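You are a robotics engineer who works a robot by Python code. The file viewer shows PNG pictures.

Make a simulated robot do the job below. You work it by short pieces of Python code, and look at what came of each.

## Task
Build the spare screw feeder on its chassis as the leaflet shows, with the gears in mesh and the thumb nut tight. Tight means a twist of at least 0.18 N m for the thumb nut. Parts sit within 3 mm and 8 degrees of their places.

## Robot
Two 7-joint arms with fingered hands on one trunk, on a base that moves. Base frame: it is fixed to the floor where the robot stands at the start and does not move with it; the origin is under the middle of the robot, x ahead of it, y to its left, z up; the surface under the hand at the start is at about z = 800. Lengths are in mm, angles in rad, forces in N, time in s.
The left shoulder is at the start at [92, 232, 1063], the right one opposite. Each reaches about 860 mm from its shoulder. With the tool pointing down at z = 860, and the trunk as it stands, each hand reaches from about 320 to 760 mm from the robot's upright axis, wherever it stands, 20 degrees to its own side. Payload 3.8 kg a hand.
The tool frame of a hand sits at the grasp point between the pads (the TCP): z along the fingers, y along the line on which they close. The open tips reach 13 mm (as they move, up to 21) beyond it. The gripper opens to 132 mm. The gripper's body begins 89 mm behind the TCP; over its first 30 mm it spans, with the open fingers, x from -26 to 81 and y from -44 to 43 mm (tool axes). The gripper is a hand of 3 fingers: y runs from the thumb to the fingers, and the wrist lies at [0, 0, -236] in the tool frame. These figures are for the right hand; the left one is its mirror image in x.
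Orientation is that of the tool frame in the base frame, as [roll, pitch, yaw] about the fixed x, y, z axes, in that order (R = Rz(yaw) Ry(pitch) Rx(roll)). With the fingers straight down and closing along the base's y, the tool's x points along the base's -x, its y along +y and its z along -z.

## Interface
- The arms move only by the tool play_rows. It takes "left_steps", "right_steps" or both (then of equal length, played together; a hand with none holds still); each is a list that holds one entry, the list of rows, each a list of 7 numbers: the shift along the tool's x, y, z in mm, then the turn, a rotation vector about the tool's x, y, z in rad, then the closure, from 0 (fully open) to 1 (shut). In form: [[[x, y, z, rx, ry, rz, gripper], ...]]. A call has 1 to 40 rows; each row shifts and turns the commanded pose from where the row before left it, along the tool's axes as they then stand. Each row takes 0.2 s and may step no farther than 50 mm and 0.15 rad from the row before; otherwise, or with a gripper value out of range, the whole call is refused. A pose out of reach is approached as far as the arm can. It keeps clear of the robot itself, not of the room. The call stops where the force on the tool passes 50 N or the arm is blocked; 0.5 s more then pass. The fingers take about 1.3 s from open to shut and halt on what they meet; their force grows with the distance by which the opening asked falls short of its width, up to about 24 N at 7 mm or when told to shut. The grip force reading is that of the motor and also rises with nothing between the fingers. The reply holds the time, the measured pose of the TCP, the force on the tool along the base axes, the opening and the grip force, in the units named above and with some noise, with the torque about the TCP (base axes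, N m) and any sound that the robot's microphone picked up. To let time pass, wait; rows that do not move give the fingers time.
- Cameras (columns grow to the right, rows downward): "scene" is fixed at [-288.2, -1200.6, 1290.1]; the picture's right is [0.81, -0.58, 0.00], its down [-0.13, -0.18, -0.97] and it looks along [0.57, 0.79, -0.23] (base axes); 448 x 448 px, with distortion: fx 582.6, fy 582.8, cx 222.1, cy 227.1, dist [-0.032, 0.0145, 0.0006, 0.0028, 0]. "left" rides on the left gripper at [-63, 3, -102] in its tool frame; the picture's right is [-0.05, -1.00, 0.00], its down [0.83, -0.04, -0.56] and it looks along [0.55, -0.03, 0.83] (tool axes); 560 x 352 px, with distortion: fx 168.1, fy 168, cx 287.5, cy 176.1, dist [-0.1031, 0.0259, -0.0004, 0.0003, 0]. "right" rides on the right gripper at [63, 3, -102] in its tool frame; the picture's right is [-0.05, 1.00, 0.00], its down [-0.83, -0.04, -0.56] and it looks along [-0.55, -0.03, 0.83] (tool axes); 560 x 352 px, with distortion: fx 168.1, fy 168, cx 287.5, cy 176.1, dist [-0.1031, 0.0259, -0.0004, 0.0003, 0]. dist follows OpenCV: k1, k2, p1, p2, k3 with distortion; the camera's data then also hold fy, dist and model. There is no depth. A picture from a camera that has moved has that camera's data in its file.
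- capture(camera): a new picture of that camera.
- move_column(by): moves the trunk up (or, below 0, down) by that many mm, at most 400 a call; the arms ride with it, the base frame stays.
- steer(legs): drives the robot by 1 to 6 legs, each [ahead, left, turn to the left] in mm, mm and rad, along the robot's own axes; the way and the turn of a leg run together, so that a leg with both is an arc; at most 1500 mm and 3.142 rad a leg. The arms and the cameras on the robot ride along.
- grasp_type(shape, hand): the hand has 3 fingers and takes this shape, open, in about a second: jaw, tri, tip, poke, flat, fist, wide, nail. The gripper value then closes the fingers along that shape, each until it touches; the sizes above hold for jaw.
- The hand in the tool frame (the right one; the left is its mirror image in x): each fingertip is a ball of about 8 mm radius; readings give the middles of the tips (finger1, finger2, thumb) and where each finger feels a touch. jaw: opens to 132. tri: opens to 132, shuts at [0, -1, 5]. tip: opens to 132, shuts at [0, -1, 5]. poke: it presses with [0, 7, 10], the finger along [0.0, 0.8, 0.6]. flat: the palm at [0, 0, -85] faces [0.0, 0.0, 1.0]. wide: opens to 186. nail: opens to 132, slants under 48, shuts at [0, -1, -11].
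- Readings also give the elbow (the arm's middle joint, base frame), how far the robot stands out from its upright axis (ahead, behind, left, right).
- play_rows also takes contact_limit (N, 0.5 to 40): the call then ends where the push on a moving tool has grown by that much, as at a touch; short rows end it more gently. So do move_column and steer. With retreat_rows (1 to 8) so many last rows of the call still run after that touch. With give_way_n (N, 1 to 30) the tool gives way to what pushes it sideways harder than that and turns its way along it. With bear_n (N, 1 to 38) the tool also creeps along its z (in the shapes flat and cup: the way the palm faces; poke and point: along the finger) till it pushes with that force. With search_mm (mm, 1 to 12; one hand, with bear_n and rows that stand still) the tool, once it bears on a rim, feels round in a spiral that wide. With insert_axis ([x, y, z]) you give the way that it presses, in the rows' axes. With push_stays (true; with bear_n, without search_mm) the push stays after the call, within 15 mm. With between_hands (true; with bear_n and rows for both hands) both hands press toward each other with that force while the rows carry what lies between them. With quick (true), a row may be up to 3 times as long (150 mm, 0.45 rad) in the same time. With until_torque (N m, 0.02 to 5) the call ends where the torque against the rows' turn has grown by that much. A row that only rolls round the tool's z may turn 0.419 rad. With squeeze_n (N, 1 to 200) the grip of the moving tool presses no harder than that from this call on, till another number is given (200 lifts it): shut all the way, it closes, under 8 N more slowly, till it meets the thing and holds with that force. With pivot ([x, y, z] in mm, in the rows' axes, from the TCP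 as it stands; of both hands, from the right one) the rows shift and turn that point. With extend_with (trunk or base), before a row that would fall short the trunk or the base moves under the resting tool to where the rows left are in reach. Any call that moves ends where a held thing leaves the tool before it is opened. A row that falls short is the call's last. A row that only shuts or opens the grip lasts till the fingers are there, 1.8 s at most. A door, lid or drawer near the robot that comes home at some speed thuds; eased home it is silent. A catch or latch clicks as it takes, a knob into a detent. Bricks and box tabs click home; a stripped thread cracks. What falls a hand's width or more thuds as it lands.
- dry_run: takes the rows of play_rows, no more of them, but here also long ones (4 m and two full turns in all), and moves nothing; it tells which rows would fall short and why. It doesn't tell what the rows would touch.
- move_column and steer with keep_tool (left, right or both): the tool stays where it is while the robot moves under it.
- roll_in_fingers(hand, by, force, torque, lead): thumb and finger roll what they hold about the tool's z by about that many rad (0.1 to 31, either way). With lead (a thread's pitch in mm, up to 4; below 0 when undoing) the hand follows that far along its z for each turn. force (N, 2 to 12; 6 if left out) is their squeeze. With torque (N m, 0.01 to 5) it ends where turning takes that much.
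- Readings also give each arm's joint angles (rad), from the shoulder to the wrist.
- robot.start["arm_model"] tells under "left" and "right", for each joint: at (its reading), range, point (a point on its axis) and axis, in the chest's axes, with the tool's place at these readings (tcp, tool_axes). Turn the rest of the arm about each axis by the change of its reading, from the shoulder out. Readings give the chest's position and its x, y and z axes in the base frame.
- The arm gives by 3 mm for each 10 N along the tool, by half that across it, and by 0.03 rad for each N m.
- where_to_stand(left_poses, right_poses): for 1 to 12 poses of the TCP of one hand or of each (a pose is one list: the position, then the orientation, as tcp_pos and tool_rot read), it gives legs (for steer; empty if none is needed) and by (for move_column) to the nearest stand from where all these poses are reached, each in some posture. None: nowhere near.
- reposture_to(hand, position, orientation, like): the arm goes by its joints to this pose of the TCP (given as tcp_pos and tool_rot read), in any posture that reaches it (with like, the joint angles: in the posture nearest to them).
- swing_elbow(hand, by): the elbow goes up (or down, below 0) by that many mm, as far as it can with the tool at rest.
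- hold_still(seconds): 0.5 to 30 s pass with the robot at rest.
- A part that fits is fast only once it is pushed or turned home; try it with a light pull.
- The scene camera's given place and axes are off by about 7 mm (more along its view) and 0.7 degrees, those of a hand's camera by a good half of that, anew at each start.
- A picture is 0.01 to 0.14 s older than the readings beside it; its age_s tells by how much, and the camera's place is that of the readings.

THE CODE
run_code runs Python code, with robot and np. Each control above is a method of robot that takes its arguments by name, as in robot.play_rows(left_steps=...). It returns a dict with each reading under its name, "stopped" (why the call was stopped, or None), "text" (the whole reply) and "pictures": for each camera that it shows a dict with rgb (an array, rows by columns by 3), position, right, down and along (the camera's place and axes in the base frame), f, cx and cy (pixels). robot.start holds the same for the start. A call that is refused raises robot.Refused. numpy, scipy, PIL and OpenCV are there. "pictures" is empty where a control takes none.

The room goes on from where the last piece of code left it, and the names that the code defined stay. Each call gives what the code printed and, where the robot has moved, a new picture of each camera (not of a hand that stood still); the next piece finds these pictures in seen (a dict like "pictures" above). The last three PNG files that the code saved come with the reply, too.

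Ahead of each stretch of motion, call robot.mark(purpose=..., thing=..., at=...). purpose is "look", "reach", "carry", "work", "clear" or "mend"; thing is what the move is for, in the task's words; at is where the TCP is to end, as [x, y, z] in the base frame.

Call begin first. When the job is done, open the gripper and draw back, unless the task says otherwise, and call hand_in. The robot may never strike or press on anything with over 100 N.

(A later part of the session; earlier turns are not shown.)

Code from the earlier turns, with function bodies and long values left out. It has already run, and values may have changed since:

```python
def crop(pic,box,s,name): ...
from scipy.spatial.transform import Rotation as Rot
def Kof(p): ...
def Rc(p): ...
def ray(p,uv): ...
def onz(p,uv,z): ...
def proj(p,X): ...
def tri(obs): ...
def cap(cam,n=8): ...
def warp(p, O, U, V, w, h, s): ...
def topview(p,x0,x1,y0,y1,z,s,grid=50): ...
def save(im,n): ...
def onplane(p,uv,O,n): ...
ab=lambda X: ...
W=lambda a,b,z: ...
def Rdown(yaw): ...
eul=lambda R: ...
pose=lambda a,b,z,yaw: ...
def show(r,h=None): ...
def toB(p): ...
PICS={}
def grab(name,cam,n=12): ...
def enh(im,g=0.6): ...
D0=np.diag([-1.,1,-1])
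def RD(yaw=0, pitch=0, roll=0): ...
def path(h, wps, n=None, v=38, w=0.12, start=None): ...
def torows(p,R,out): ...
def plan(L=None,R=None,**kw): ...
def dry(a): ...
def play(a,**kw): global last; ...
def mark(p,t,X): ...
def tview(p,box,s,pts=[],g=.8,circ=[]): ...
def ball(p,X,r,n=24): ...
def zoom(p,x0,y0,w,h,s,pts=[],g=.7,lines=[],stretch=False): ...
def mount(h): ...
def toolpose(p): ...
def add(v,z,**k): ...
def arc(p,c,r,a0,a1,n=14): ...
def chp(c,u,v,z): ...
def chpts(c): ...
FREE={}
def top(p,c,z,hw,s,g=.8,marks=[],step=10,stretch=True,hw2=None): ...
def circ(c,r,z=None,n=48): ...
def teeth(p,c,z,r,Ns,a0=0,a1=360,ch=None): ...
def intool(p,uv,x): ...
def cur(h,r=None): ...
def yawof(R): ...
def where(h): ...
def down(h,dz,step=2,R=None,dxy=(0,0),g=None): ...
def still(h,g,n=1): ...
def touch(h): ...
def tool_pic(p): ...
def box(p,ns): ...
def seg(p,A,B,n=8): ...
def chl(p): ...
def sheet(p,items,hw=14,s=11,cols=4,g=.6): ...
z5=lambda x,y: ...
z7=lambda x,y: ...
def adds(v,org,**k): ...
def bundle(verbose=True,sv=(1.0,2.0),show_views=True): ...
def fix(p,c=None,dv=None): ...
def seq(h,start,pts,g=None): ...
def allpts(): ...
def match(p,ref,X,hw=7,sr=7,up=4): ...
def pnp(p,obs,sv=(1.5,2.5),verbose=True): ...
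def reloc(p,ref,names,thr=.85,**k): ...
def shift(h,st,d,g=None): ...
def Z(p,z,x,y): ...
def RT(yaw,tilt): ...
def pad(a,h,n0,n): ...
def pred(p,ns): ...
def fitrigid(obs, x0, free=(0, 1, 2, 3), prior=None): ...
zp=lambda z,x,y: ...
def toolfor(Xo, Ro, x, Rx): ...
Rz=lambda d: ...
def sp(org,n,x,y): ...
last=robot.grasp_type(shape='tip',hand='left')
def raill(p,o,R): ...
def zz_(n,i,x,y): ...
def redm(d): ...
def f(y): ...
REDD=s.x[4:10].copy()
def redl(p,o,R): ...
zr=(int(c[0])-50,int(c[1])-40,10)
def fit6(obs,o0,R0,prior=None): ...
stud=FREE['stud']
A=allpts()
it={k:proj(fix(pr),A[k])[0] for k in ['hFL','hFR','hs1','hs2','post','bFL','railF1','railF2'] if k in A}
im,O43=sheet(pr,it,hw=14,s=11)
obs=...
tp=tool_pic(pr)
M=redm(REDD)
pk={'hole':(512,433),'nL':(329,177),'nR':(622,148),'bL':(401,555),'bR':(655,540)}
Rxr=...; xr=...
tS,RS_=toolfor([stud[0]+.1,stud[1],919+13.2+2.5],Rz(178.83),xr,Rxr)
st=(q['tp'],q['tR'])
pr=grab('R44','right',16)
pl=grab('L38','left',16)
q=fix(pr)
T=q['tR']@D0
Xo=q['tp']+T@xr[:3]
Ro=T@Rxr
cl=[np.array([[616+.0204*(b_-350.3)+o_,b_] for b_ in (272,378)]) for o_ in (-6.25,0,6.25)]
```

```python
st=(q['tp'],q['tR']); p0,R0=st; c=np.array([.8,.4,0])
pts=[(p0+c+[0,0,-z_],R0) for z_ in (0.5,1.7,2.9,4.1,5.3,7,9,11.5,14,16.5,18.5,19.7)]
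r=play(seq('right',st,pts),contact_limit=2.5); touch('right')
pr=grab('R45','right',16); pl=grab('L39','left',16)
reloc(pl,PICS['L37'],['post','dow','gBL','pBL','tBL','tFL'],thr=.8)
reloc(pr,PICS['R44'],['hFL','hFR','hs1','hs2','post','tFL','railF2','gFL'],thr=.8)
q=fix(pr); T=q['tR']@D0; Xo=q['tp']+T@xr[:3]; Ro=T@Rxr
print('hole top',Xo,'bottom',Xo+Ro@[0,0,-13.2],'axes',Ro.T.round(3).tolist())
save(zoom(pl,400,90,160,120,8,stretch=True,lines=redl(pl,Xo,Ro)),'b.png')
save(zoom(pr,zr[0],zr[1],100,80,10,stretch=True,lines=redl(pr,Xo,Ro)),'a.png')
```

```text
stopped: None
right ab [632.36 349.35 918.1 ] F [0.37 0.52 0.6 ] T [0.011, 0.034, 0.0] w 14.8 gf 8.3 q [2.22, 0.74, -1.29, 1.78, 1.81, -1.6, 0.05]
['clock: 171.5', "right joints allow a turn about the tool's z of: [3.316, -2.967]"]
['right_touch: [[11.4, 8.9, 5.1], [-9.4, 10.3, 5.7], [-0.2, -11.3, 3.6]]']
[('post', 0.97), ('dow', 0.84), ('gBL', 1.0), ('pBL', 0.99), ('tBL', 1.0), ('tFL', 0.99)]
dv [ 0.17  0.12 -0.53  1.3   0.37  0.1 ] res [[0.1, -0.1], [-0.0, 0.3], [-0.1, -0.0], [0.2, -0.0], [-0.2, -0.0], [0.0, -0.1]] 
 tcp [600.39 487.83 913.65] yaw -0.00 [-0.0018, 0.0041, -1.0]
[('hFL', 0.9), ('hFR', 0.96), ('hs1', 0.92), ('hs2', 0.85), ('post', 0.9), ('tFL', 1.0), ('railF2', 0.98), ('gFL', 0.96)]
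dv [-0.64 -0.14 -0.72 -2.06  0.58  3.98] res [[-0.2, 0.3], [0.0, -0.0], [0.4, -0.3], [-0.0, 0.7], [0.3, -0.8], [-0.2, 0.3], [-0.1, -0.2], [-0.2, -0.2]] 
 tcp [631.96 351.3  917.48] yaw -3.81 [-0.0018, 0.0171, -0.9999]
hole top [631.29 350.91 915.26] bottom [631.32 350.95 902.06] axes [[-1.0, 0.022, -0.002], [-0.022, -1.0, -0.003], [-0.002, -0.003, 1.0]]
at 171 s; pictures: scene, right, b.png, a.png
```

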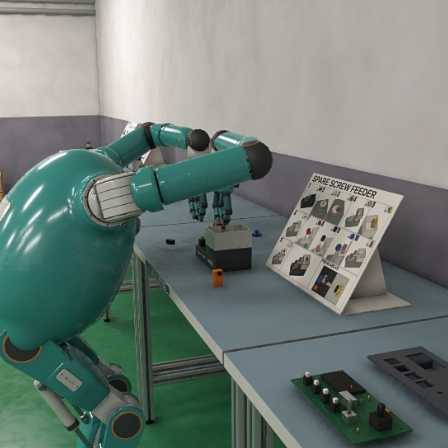

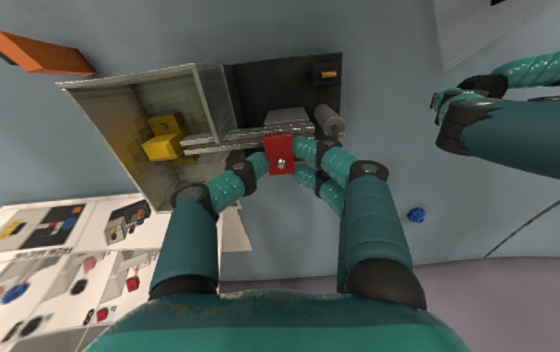

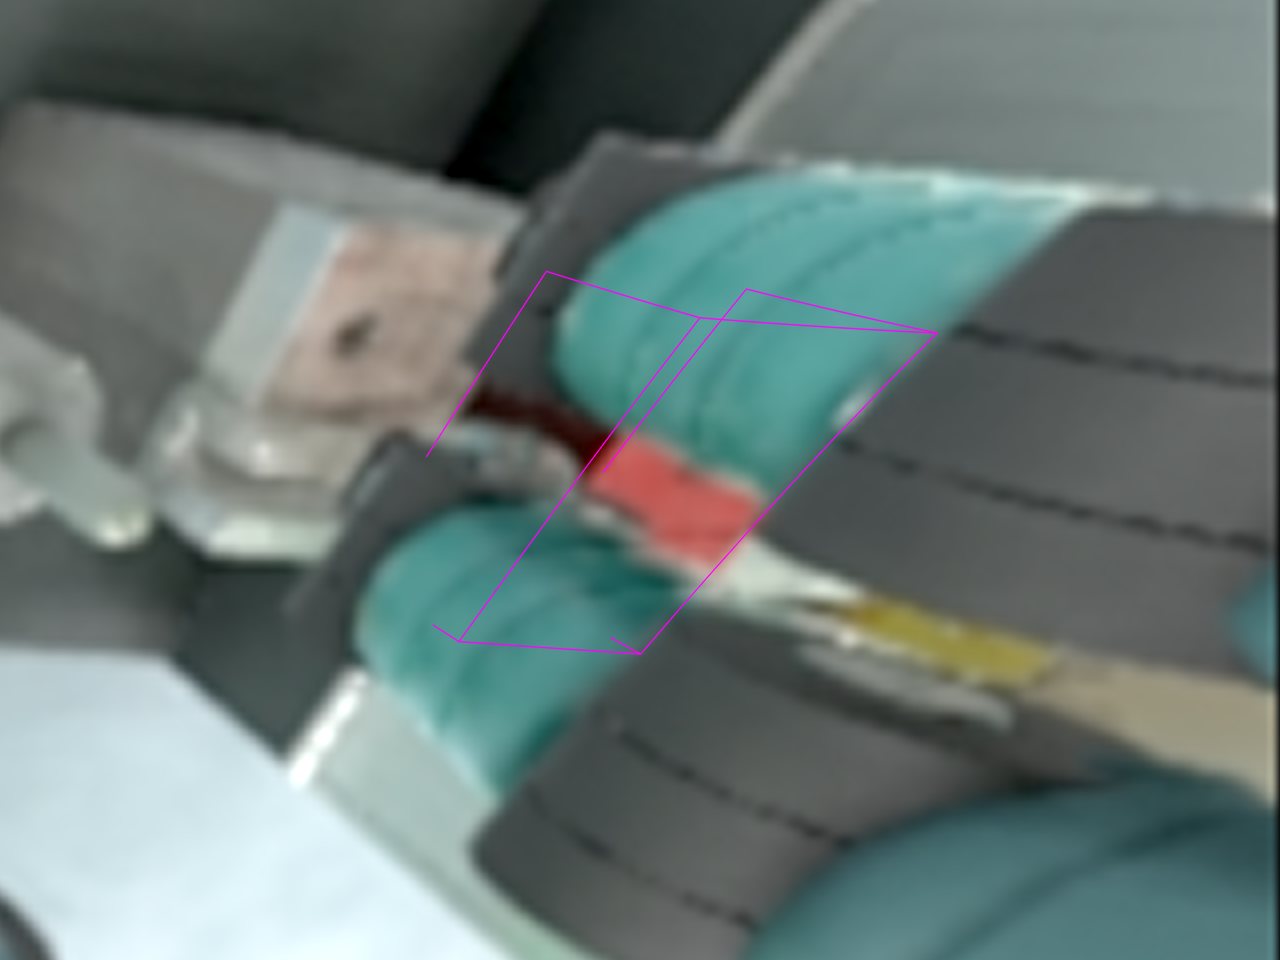

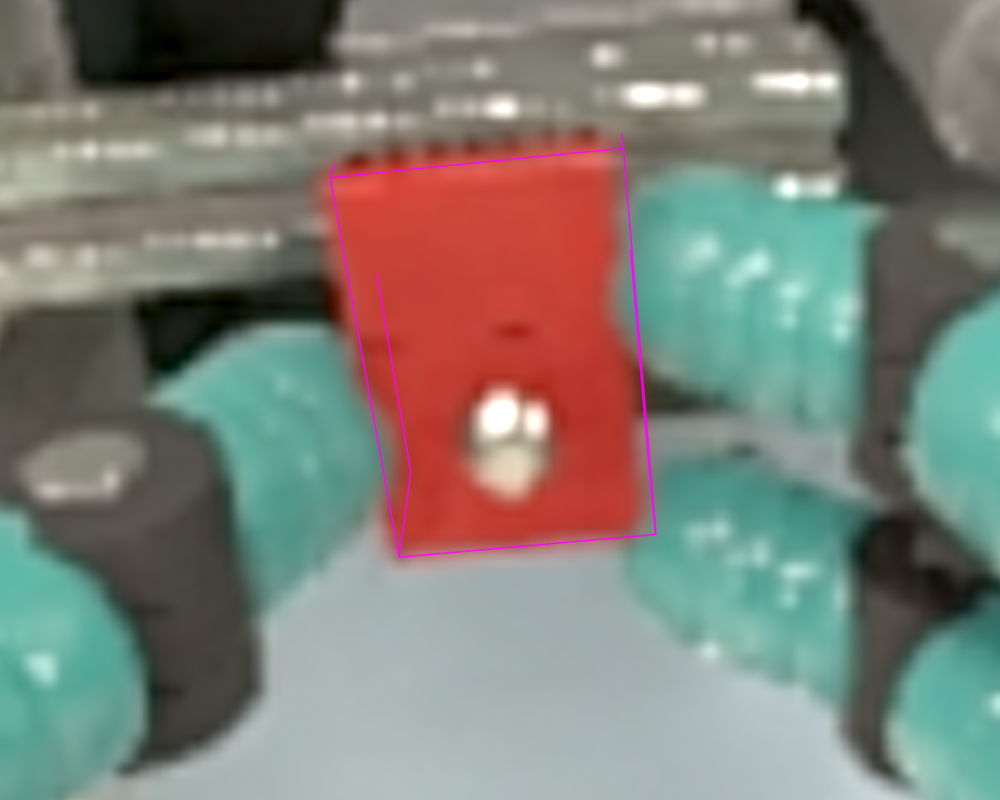

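```python
r=play({'right':[[0,0,1.0,0,0,0,1.0]]*3+[[0,0,-0.6,0,0,0,1.0]]},contact_limit=1.8,retreat_rows=1); touch('right')
mark('clear','red block',(632,351,950))
r=play(still('right',.80,1)); touch('right'); print(last['right_fingertips'])
pr=grab('R46','right',16); pl=grab('L40','left',16); pl['dv']=PICS['L39']['dv']
reloc(pr,PICS['R45'],['hFL','hFR','hs1','hs2','post','tFL','railF2','gFL'],thr=.8)
Xs=np.array([631.3,350.6,908.3])
save(zoom(pl,400,90,160,120,8,stretch=True,lines=redl(pl,Xs,Rz(178.83))),'b.png')
save(zoom(pr,zr[0],zr[1],100,80,10,stretch=True,lines=redl(pr,Xs,Rz(178.83))),'a.png')
```

```text
stopped: None
right ab [632.2  348.79 918.1 ] F [1.74 2.67 0.5 ] T [0.027, -0.023, 0.01] w 14.2 gf 8.1 q [2.22, 0.74, -1.29, 1.79, 1.81, -1.6, 0.05]
['clock: 172.8', "right joints allow a turn about the tool's z of: [3.316, -2.967]", 'a touch in row 2; it went on from row 4']
['right_touch: [[10.5, 9.1, 4.3], [-7.5, 10.1, 3.9], [0.2, -10.1, 3.9]]']
stopped: None
right ab [631.37 349.18 916.9 ] F [-0.43 -0.33  0.4 ] T [0.012, -0.007, 0.03] w 25.1 gf 0.1 q [2.22, 0.74, -1.29, 1.79, 1.81, -1.6, 0.05]
['clock: 174.0', "right joints allow a turn about the tool's z of: [3.316, -2.967]"]
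[]
[[12.1, 21.7, 5.9], [-12.3, 21.7, 5.4], [0.3, -22.0, 4.9]]
[('hFL', 0.95), ('hFR', 0.97), ('hs1', 0.83), ('hs2', 0.94), ('post', 0.89), ('tFL', 1.0), ('railF2', 0.99), ('gFL', 0.97)]
dv [-0.3   0.69  0.78  1.22  0.14  0.77] res [[0.2, -0.2], [0.1, 0.1], [-1.2, 3.0], [0.0, -0.4], [0.4, 0.4], [-0.6, -0.4], [0.0, -0.2], [0.1, -0.2]] 
 tcp [631.99 350.13 918.01] yaw -3.93 [-0.0026, 0.0189, -0.9998]
at 174 s; pictures: scene, right, b.png, a.png
```

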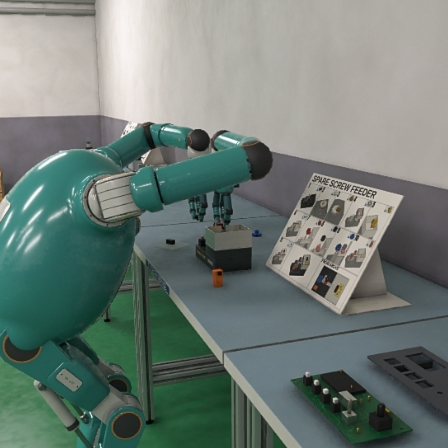

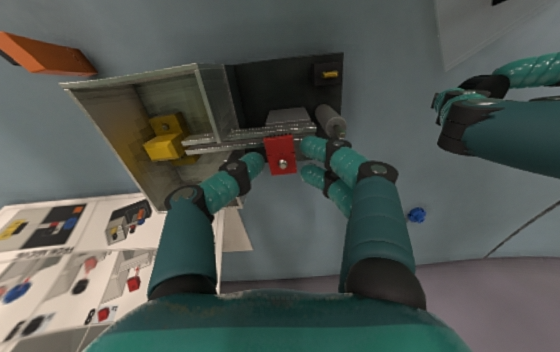

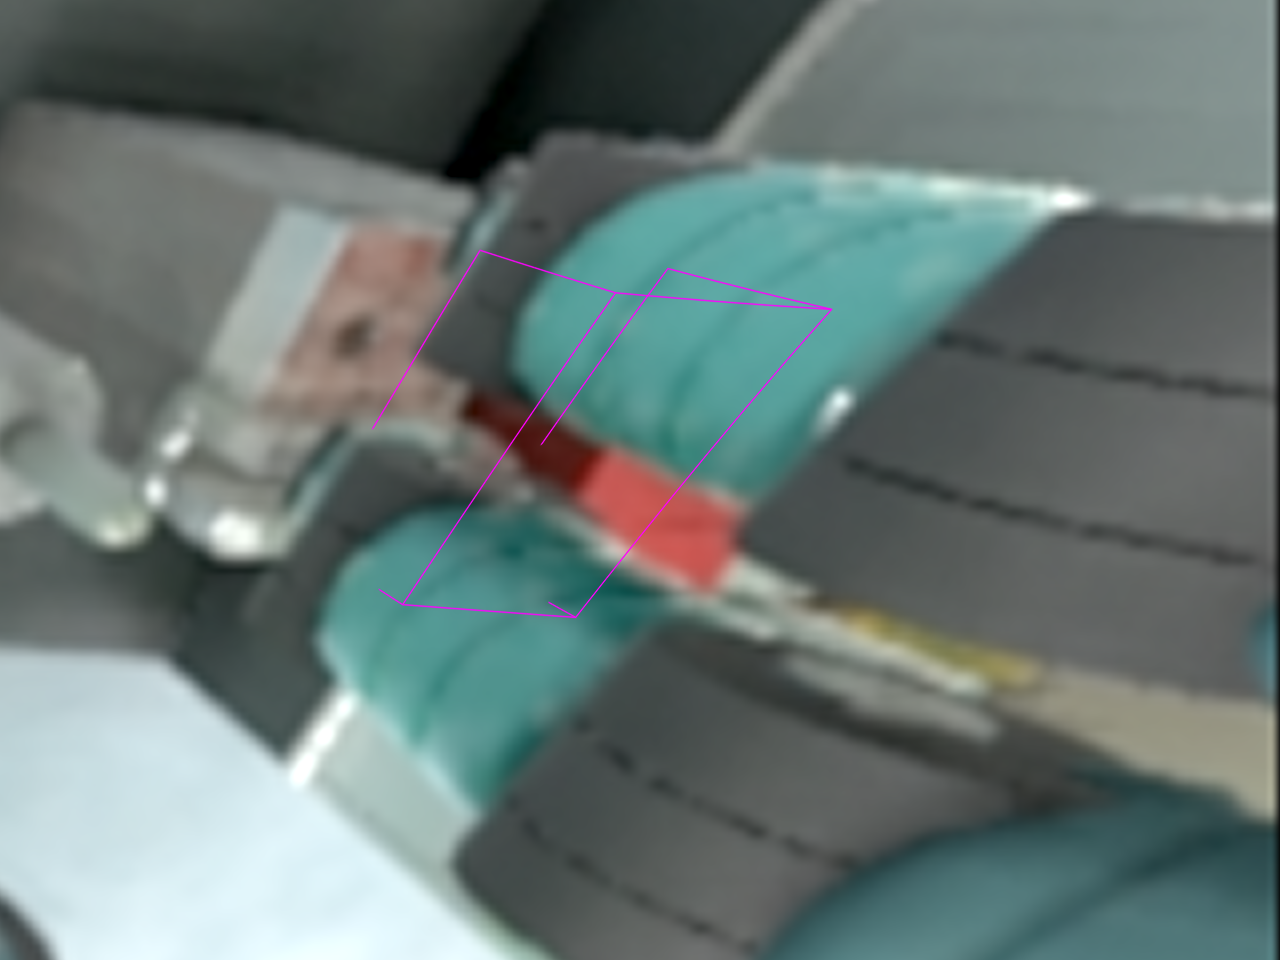

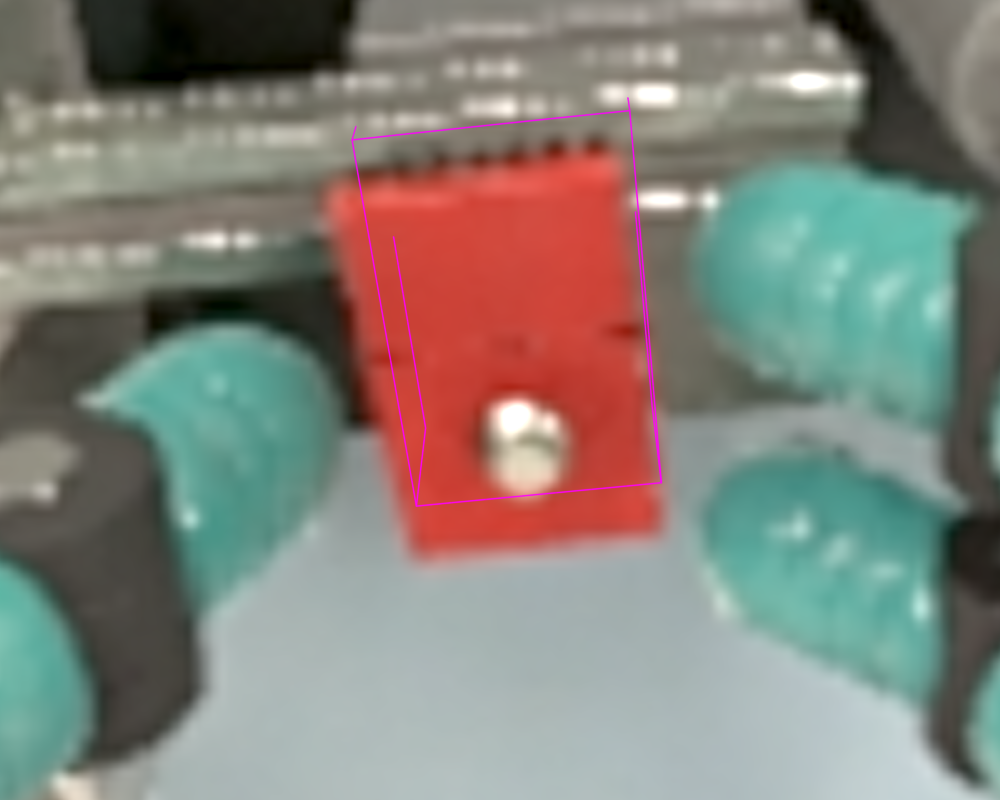

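```python
pk={'nL':(326,194),'nR':(616,161),'bL':(417,565),'bR':(666,537)}
obs=[(pr,M[k],zp(zr,*v)) for k,v in pk.items()]
x,Rx=fitrigid(obs,[631.3,350.6,915,180],free=(0,1,2,3))
x,Rx=fitrigid(obs,[631.3,350.6,915,180,0,0],free=(0,1,2,3,4,5),prior=(1,1,2,10,3,3))
print('stud top',onz(fix(pr),zp(zr,526,468),919))
save(zoom(pl,440,110,80,80,14,stretch=True,lines=redl(pl,x[:3],Rx)),'b.png')
cl=[np.array([[616.3+.0204*(b_-350.3)+o_,b_] for b_ in (272,378)]) for o_ in (-6.25,0,6.25)]
box_=np.array([x[:3]+Rx@np.array(M[k]) for k in ('bL','bR','nR','nL')])
save(np.vstack([top(pr,(620,345),901.5,25,10,hw2=65,marks=cl),top(pr,(626,345),x[2],25,10,hw2=65,marks=cl+[box_])]),'a.png')
```

```text
pose [632.74 350.11 914.62 181.04   0.     0.  ] +- [0.48 0.17 0.93 0.45] res [[0.3, 0.4], [0.0, -0.4], [-0.3, 0.2], [-0.0, -0.2]]
pose [632.25 350.21 915.54 181.26  -2.47  -1.08] +- [0.47 0.17 0.91 0.48 1.61 1.29] res [[0.1, 0.2], [0.0, -0.3], [-0.3, -0.1], [0.2, 0.0]]
stud top [632.32 350.67 919.  ]
at 174 s; pictures: b.png, a.png
```

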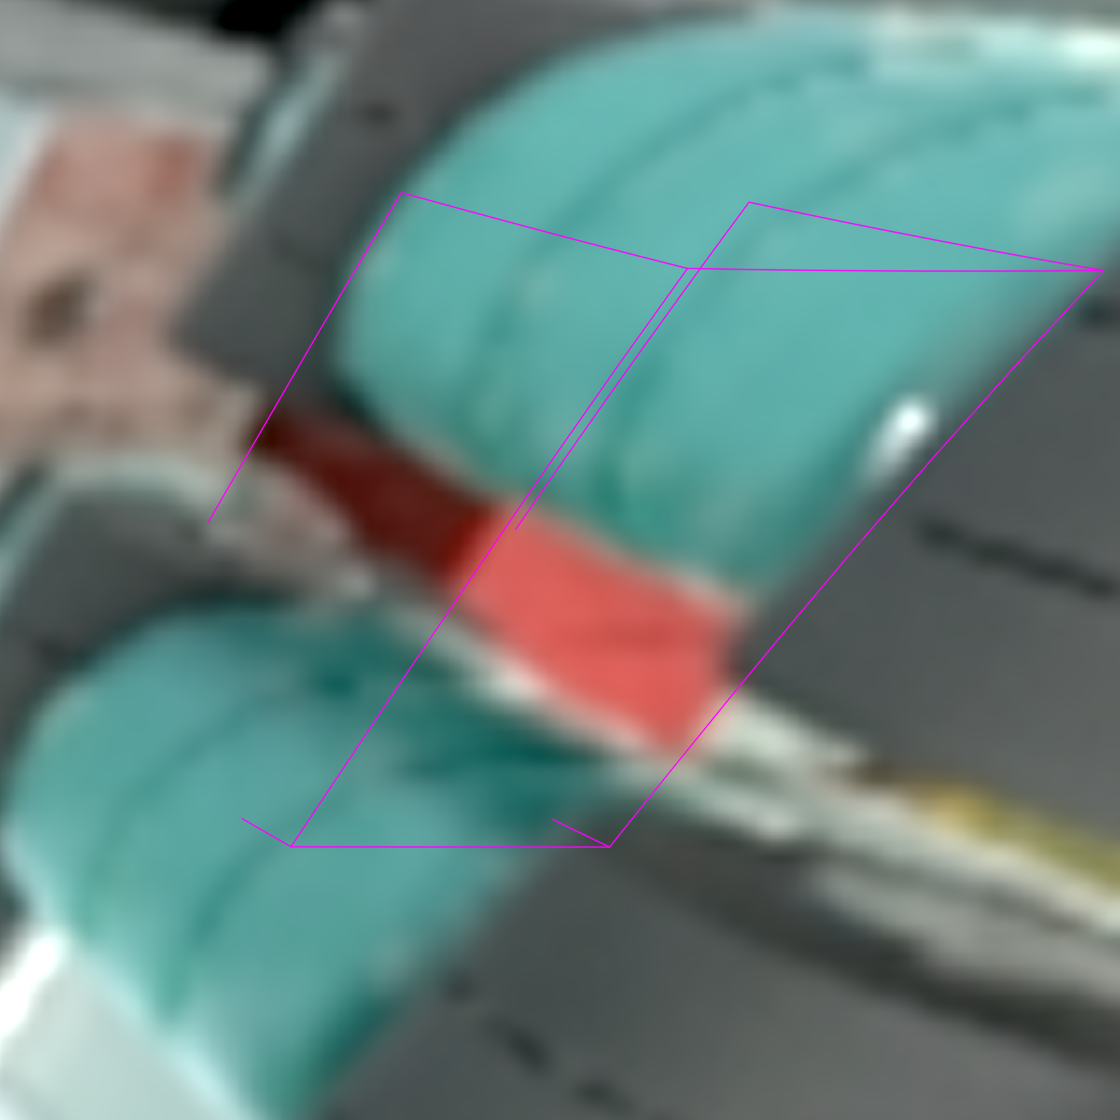

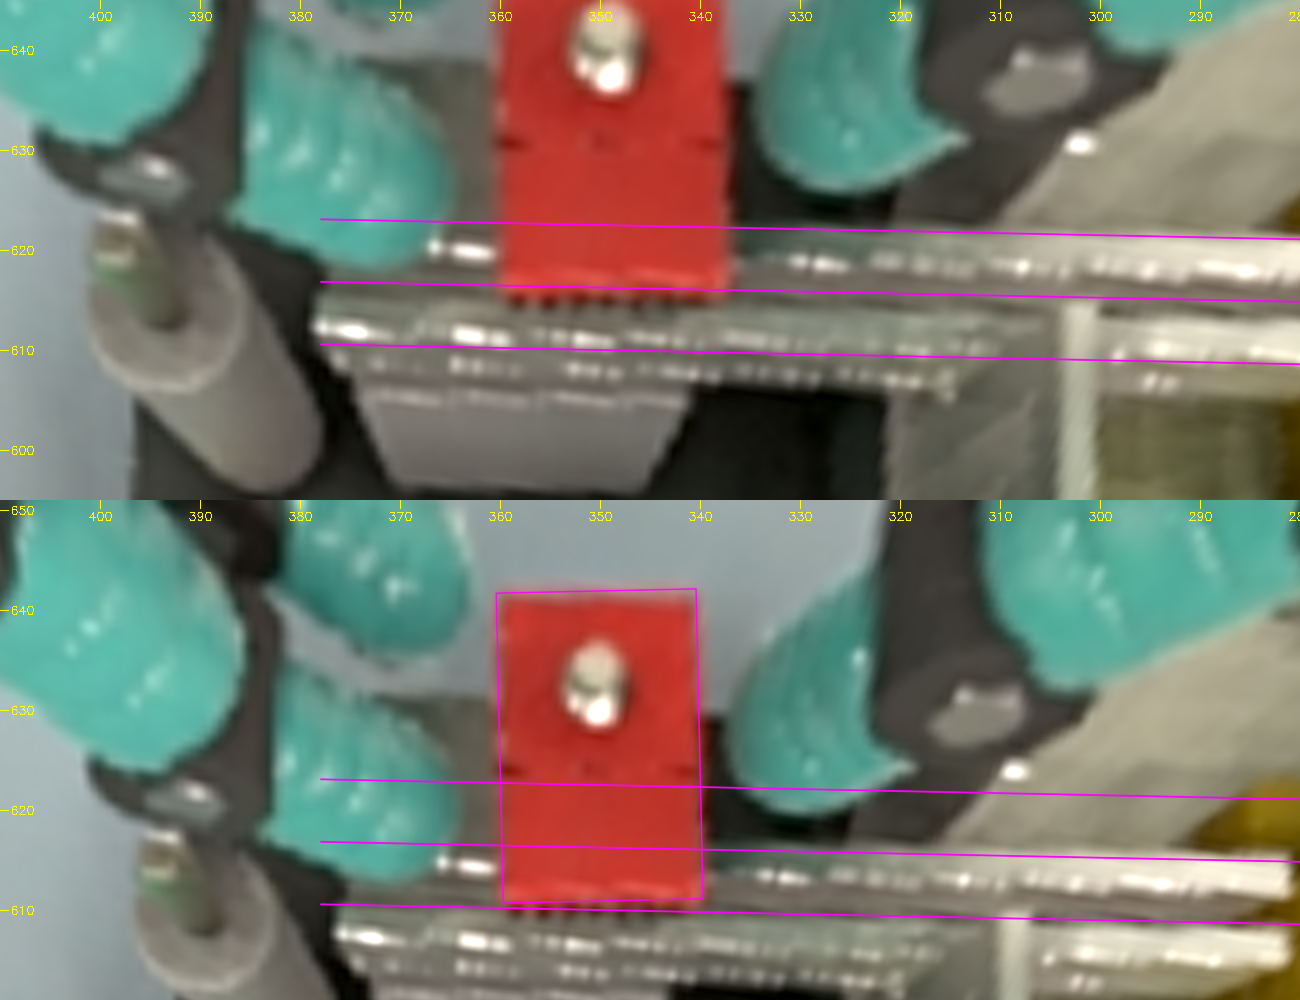

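```python
q=fix(pr); st=(q['tp'],q['tR']); p0,R0=st
print('thumb',p0+R0@np.array(last['right_fingertips'][2]))
mark('mend','red block',p0+[-13,3.8,1.2])
r=play(seq('right',st,[(p0+[-4,0,1.2],R0),(p0+[-11,0.5,1.3],R0),(p0+[-13,1.2,1.3],R0)])); touch('right')
pr=grab('R47','right',16)
reloc(pr,PICS['R46'],['hFL','hFR','hs2','post','tFL','railF2','gFL'],thr=.8)
q=fix(pr); th_=q['tp']+q['tR']@np.array(last['right_fingertips'][2]); print('thumb',th_)
save(top(pr,(624,345),915,25,16,hw2=35,marks=[box_,circ(th_,8)]),'a.png')
```

```text
thumb [630.17 328.3  912.7 ]
stopped: None
right ab [620.51 351.21 919.8 ] F [1.21 0.13 0.4 ] T [0.007, 0.012, 0.03] w 25.1 gf 0.0 q [2.23, 0.75, -1.28, 1.83, 1.82, -1.6, 0.09]
['clock: 174.9', "right joints allow a turn about the tool's z of: [3.316, -3.142]"]
[]
[('hFL', 0.82), ('hFR', 0.89), ('hs2', 0.67), ('post', 0.73), ('tFL', 0.99), ('railF2', 0.97), ('gFL', 0.94)]
dv [-0.22  0.51  0.73 -0.73  0.66  2.4 ] res [[0.0, -0.0], [-0.1, -0.0], [-0.0, -0.5], [0.2, -0.0], [-0.0, 0.7]] 
 tcp [619.79 351.7  920.19] yaw -4.00 [-0.0006, 0.0195, -0.9998]
thumb [617.96 329.87 914.87]
at 175 s; pictures: scene, right, a.png
```

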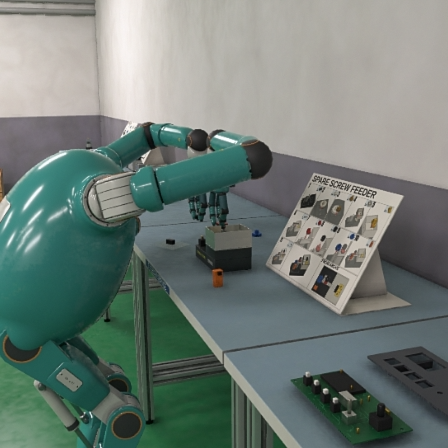

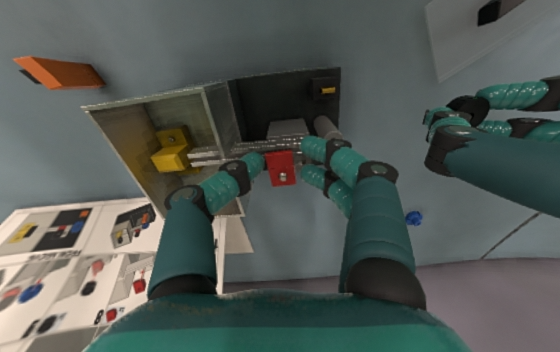

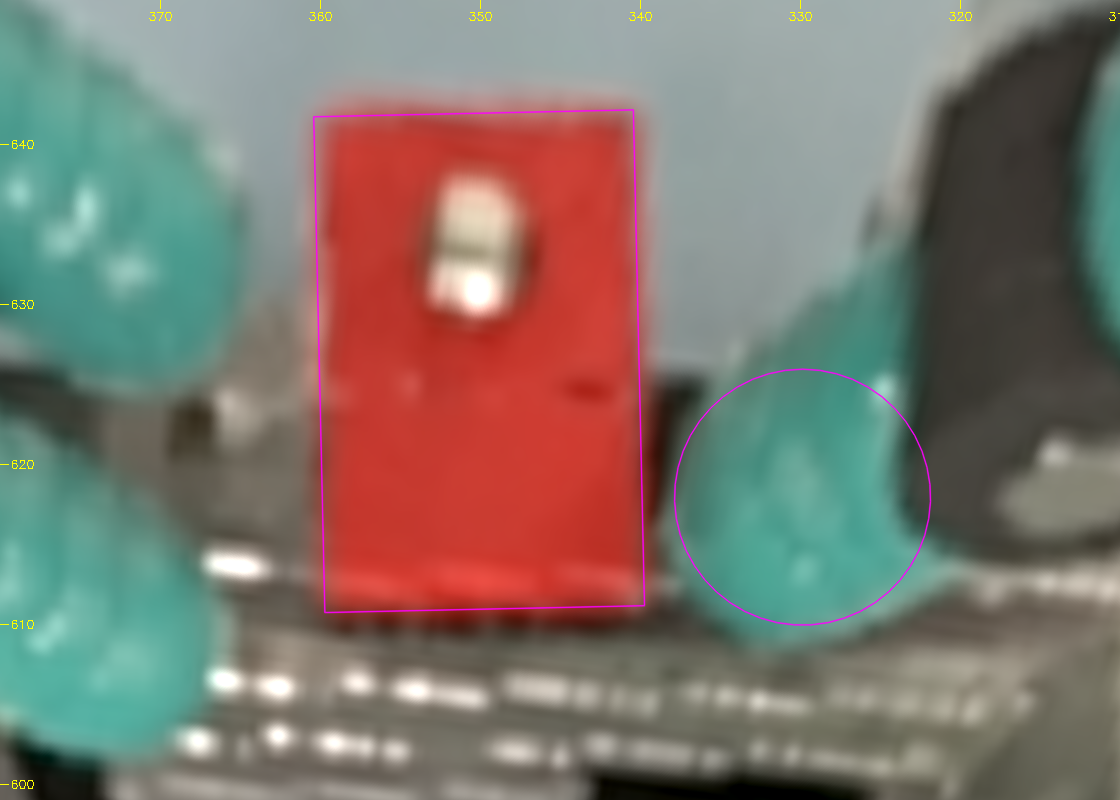

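```python
st=(q['tp'],q['tR']); p0,R0=st
r=play(seq('right',st,[(p0+[0,y_,-.5],R0) for y_ in (0.7,1.2,1.6,2.0)]),contact_limit=2.5); touch('right')
pr=grab('R48','right',16); pl=grab('L41','left',16); pl['dv']=PICS['L39']['dv']
reloc(pr,PICS['R47'],['hFL','hFR','hs2','post','tFL','railF2','gFL'],thr=.8)
q=fix(pr); th_=q['tp']+q['tR']@np.array(last['right_fingertips'][2]); print('thumb',th_)
save(top(pr,(624,345),915,25,16,hw2=35,marks=[box_,circ(th_,8)]),'a.png')
save(zoom(pl,400,90,160,120,8,stretch=True,lines=redl(pl,Xs,Rz(178.83))),'b.png')
```

```text
stopped: None
right ab [619.35 352.03 920.  ] F [ 0.66 -0.13 -0.4 ] T [0.004, 0.022, 0.0] w 25.1 gf 0.1 q [2.23, 0.74, -1.28, 1.82, 1.82, -1.6, 0.09]
['clock: 175.9', "right joints allow a turn about the tool's z of: [3.316, -3.142]"]
[]
[('hFL', 0.96), ('hFR', 0.98), ('hs2', 0.91), ('post', 1.0), ('tFL', 0.99), ('railF2', 0.99), ('gFL', 0.98)]
dv [ 0.09  1.49 -0.3   0.35  1.36  0.85] res [[0.3, -0.2], [-0.1, 0.3], [-0.1, 0.1], [-0.6, 0.1], [0.3, -0.3], [0.2, 0.0], [0.0, 0.0]] 
 tcp [619.93 352.38 919.64] yaw -4.09 [-0.0034, 0.0195, -0.9998]
thumb [618.05 330.55 914.32]
at 176 s; pictures: scene, a.png, b.png
```

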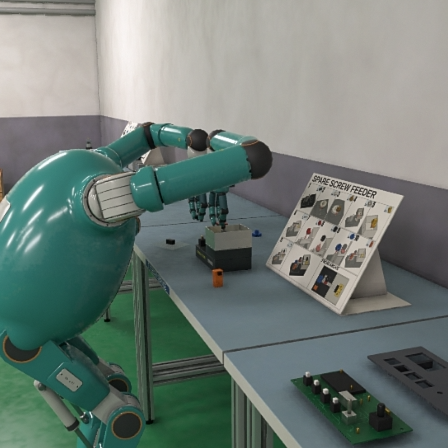

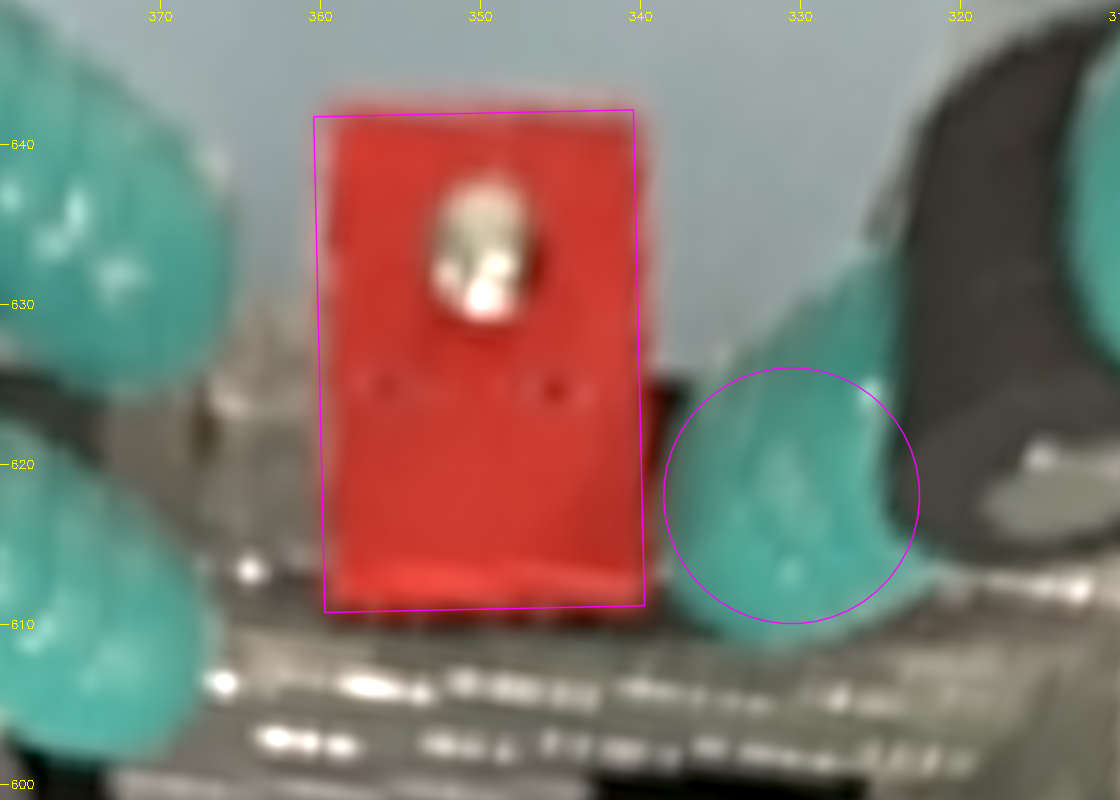

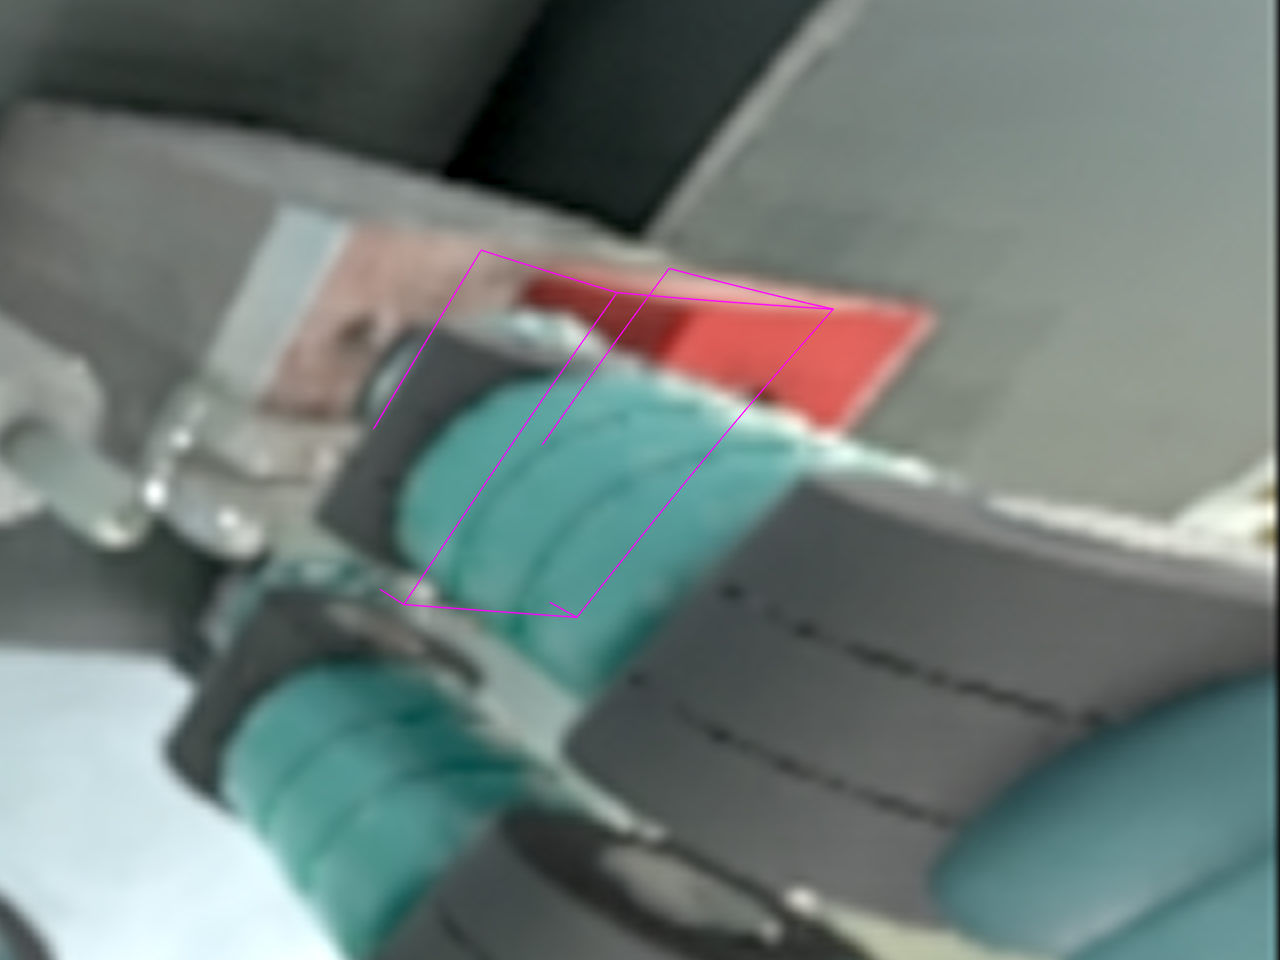

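```python
st=(q['tp'],q['tR']); p0,R0=st
r=play(seq('right',st,[(p0+[0,y_,0],R0) for y_ in (0.6,1.0,1.4,1.8)]),contact_limit=2.5); touch('right')
pr=grab('R49','right',16); pl=grab('L42','left',16); pl['dv']=PICS['L39']['dv']
reloc(pr,PICS['R47'],['hFL','hFR','hs2','post','tFL','railF2','gFL'],thr=.8)
q=fix(pr); th_=q['tp']+q['tR']@np.array(last['right_fingertips'][2]); print('thumb',th_)
save(top(pr,(624,345),915,25,16,hw2=35,marks=[box_,circ(th_,8)]),'a.png')
save(zoom(pl,400,90,160,120,8,stretch=True,lines=redl(pl,Xs,Rz(178.83))),'b.png')
```

```text
stopped: None
right ab [618.48 355.11 919.1 ] F [-0.13 -0.66  0.1 ] T [0.015, -0.017, 0.0] w 25.1 gf 0.0 q [2.23, 0.73, -1.28, 1.82, 1.82, -1.6, 0.09]
['clock: 177.0', "right joints allow a turn about the tool's z of: [3.316, -3.142]"]
[]
[('hFL', 0.96), ('hFR', 0.96), ('hs2', 0.89), ('post', 0.99), ('tFL', 1.0), ('railF2', 0.99), ('gFL', 0.98)]
dv [-0.22 -0.17  0.46 -0.33  1.76 -2.16] res [[0.4, -0.3], [-0.2, 0.2], [0.0, -0.2], [-3.9, 0.9], [0.2, -0.5], [0.2, 0.2], [0.2, -0.0]] 
 tcp [619.87 355.12 918.79] yaw -4.13 [-0.0038, 0.0213, -0.9998]
thumb [617.96 333.31 913.43]
at 177 s; pictures: scene, a.png, b.png
```

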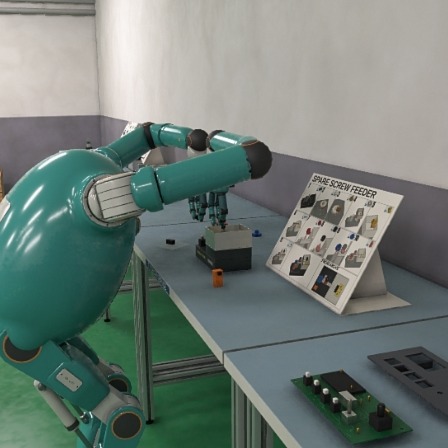

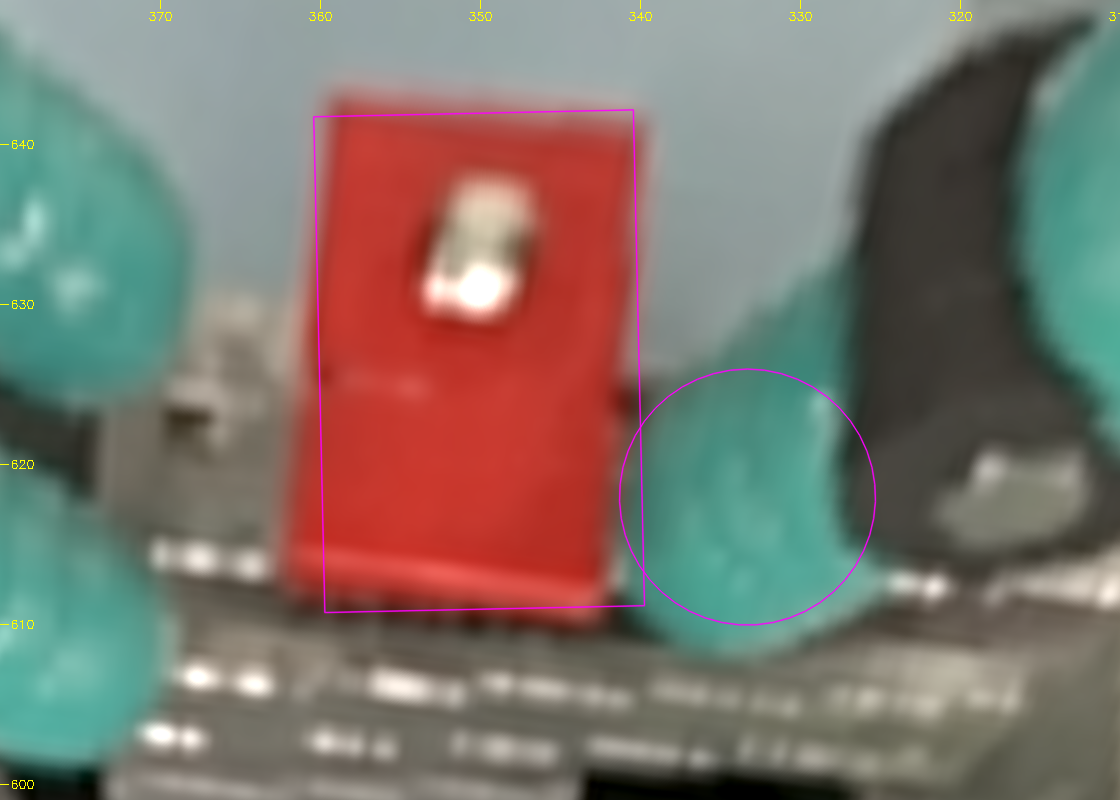

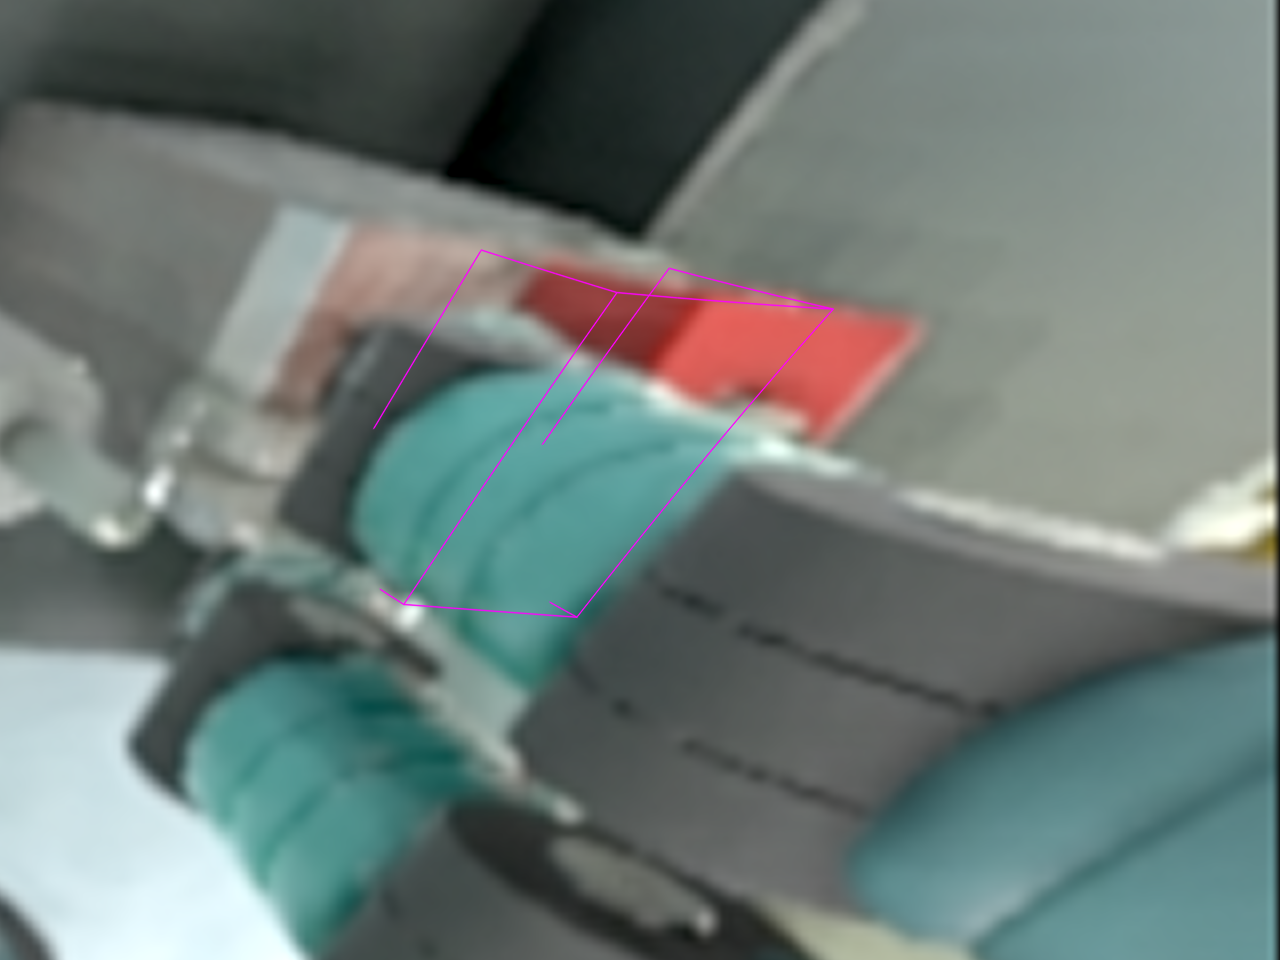

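```python
st=(q['tp'],q['tR']); p0,R0=st
Rg=RD(-2.5,-8,2); C=np.array([631.0,350.8,913.6]); tg=C-4.9*Rg[:,2]
print(tg,[(tg+Rg@np.array(t)).round(1).tolist() for t in [(12,17,5.4),(-12,17,5.4),(0,-18,4.3)]])
mark('mend','red block',tg)
from scipy.spatial.transform import Slerp as _S
sl_=_S([0,1],Rot.from_matrix([R0,Rg]))
r=play(seq('right',st,[(p0+(tg-p0)*np.array([.2,.7,0])+[0,0,.6],sl_(.3).as_matrix()),(p0+(tg-p0)*np.array([.75,1,0])+[0,0,.4],sl_(.8).as_matrix()),(tg,Rg)])); touch('right')
pr=grab('R50','right',16)
reloc(pr,PICS['R46'],['hFL','hFR','hs2','post','tFL','railF2','gFL'],thr=.8)
q=fix(pr); tips_=[q['tp']+q['tR']@np.array(t) for t in last['right_fingertips']]; print(np.round(tips_,1))
save(top(pr,(628,350),915,25,16,hw2=35,marks=[box_]+[circ(t,8) for t in tips_]),'a.png')
```

```text
[631.68 350.63 918.45] [[619.9, 368.3, 915.3], [643.6, 367.3, 911.9], [630.2, 332.8, 913.7]]
stopped: None
right ab [631.14 349.63 918.1 ] F [ 0.97 -0.14 -0.3 ] T [0.004, 0.022, 0.02] w 25.1 gf 0.1 q [2.18, 0.73, -1.26, 1.68, 1.91, -1.64, -0.06]
['clock: 178.1', "right joints allow a turn about the tool's z of: [3.665, -2.967]"]
[]
[('hFL', 0.89), ('hFR', 0.71), ('hs2', 0.75), ('post', 0.78), ('tFL', 0.99), ('railF2', 0.9), ('gFL', 0.96)]
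dv [-0.4   1.53  0.94 -0.48  1.59 -0.51] res [[0.2, 0.3], [-0.0, 0.0], [-0.1, 0.2], [0.0, -1.5]] 
 tcp [631.31 350.35 918.77] yaw -2.30 [-0.1386, 0.0295, -0.9899]
[[619.4 372.6 915.1]
 [643.6 371.7 912.2]
 [629.5 328.5 913.4]]
at 178 s; pictures: scene, right, a.png
```

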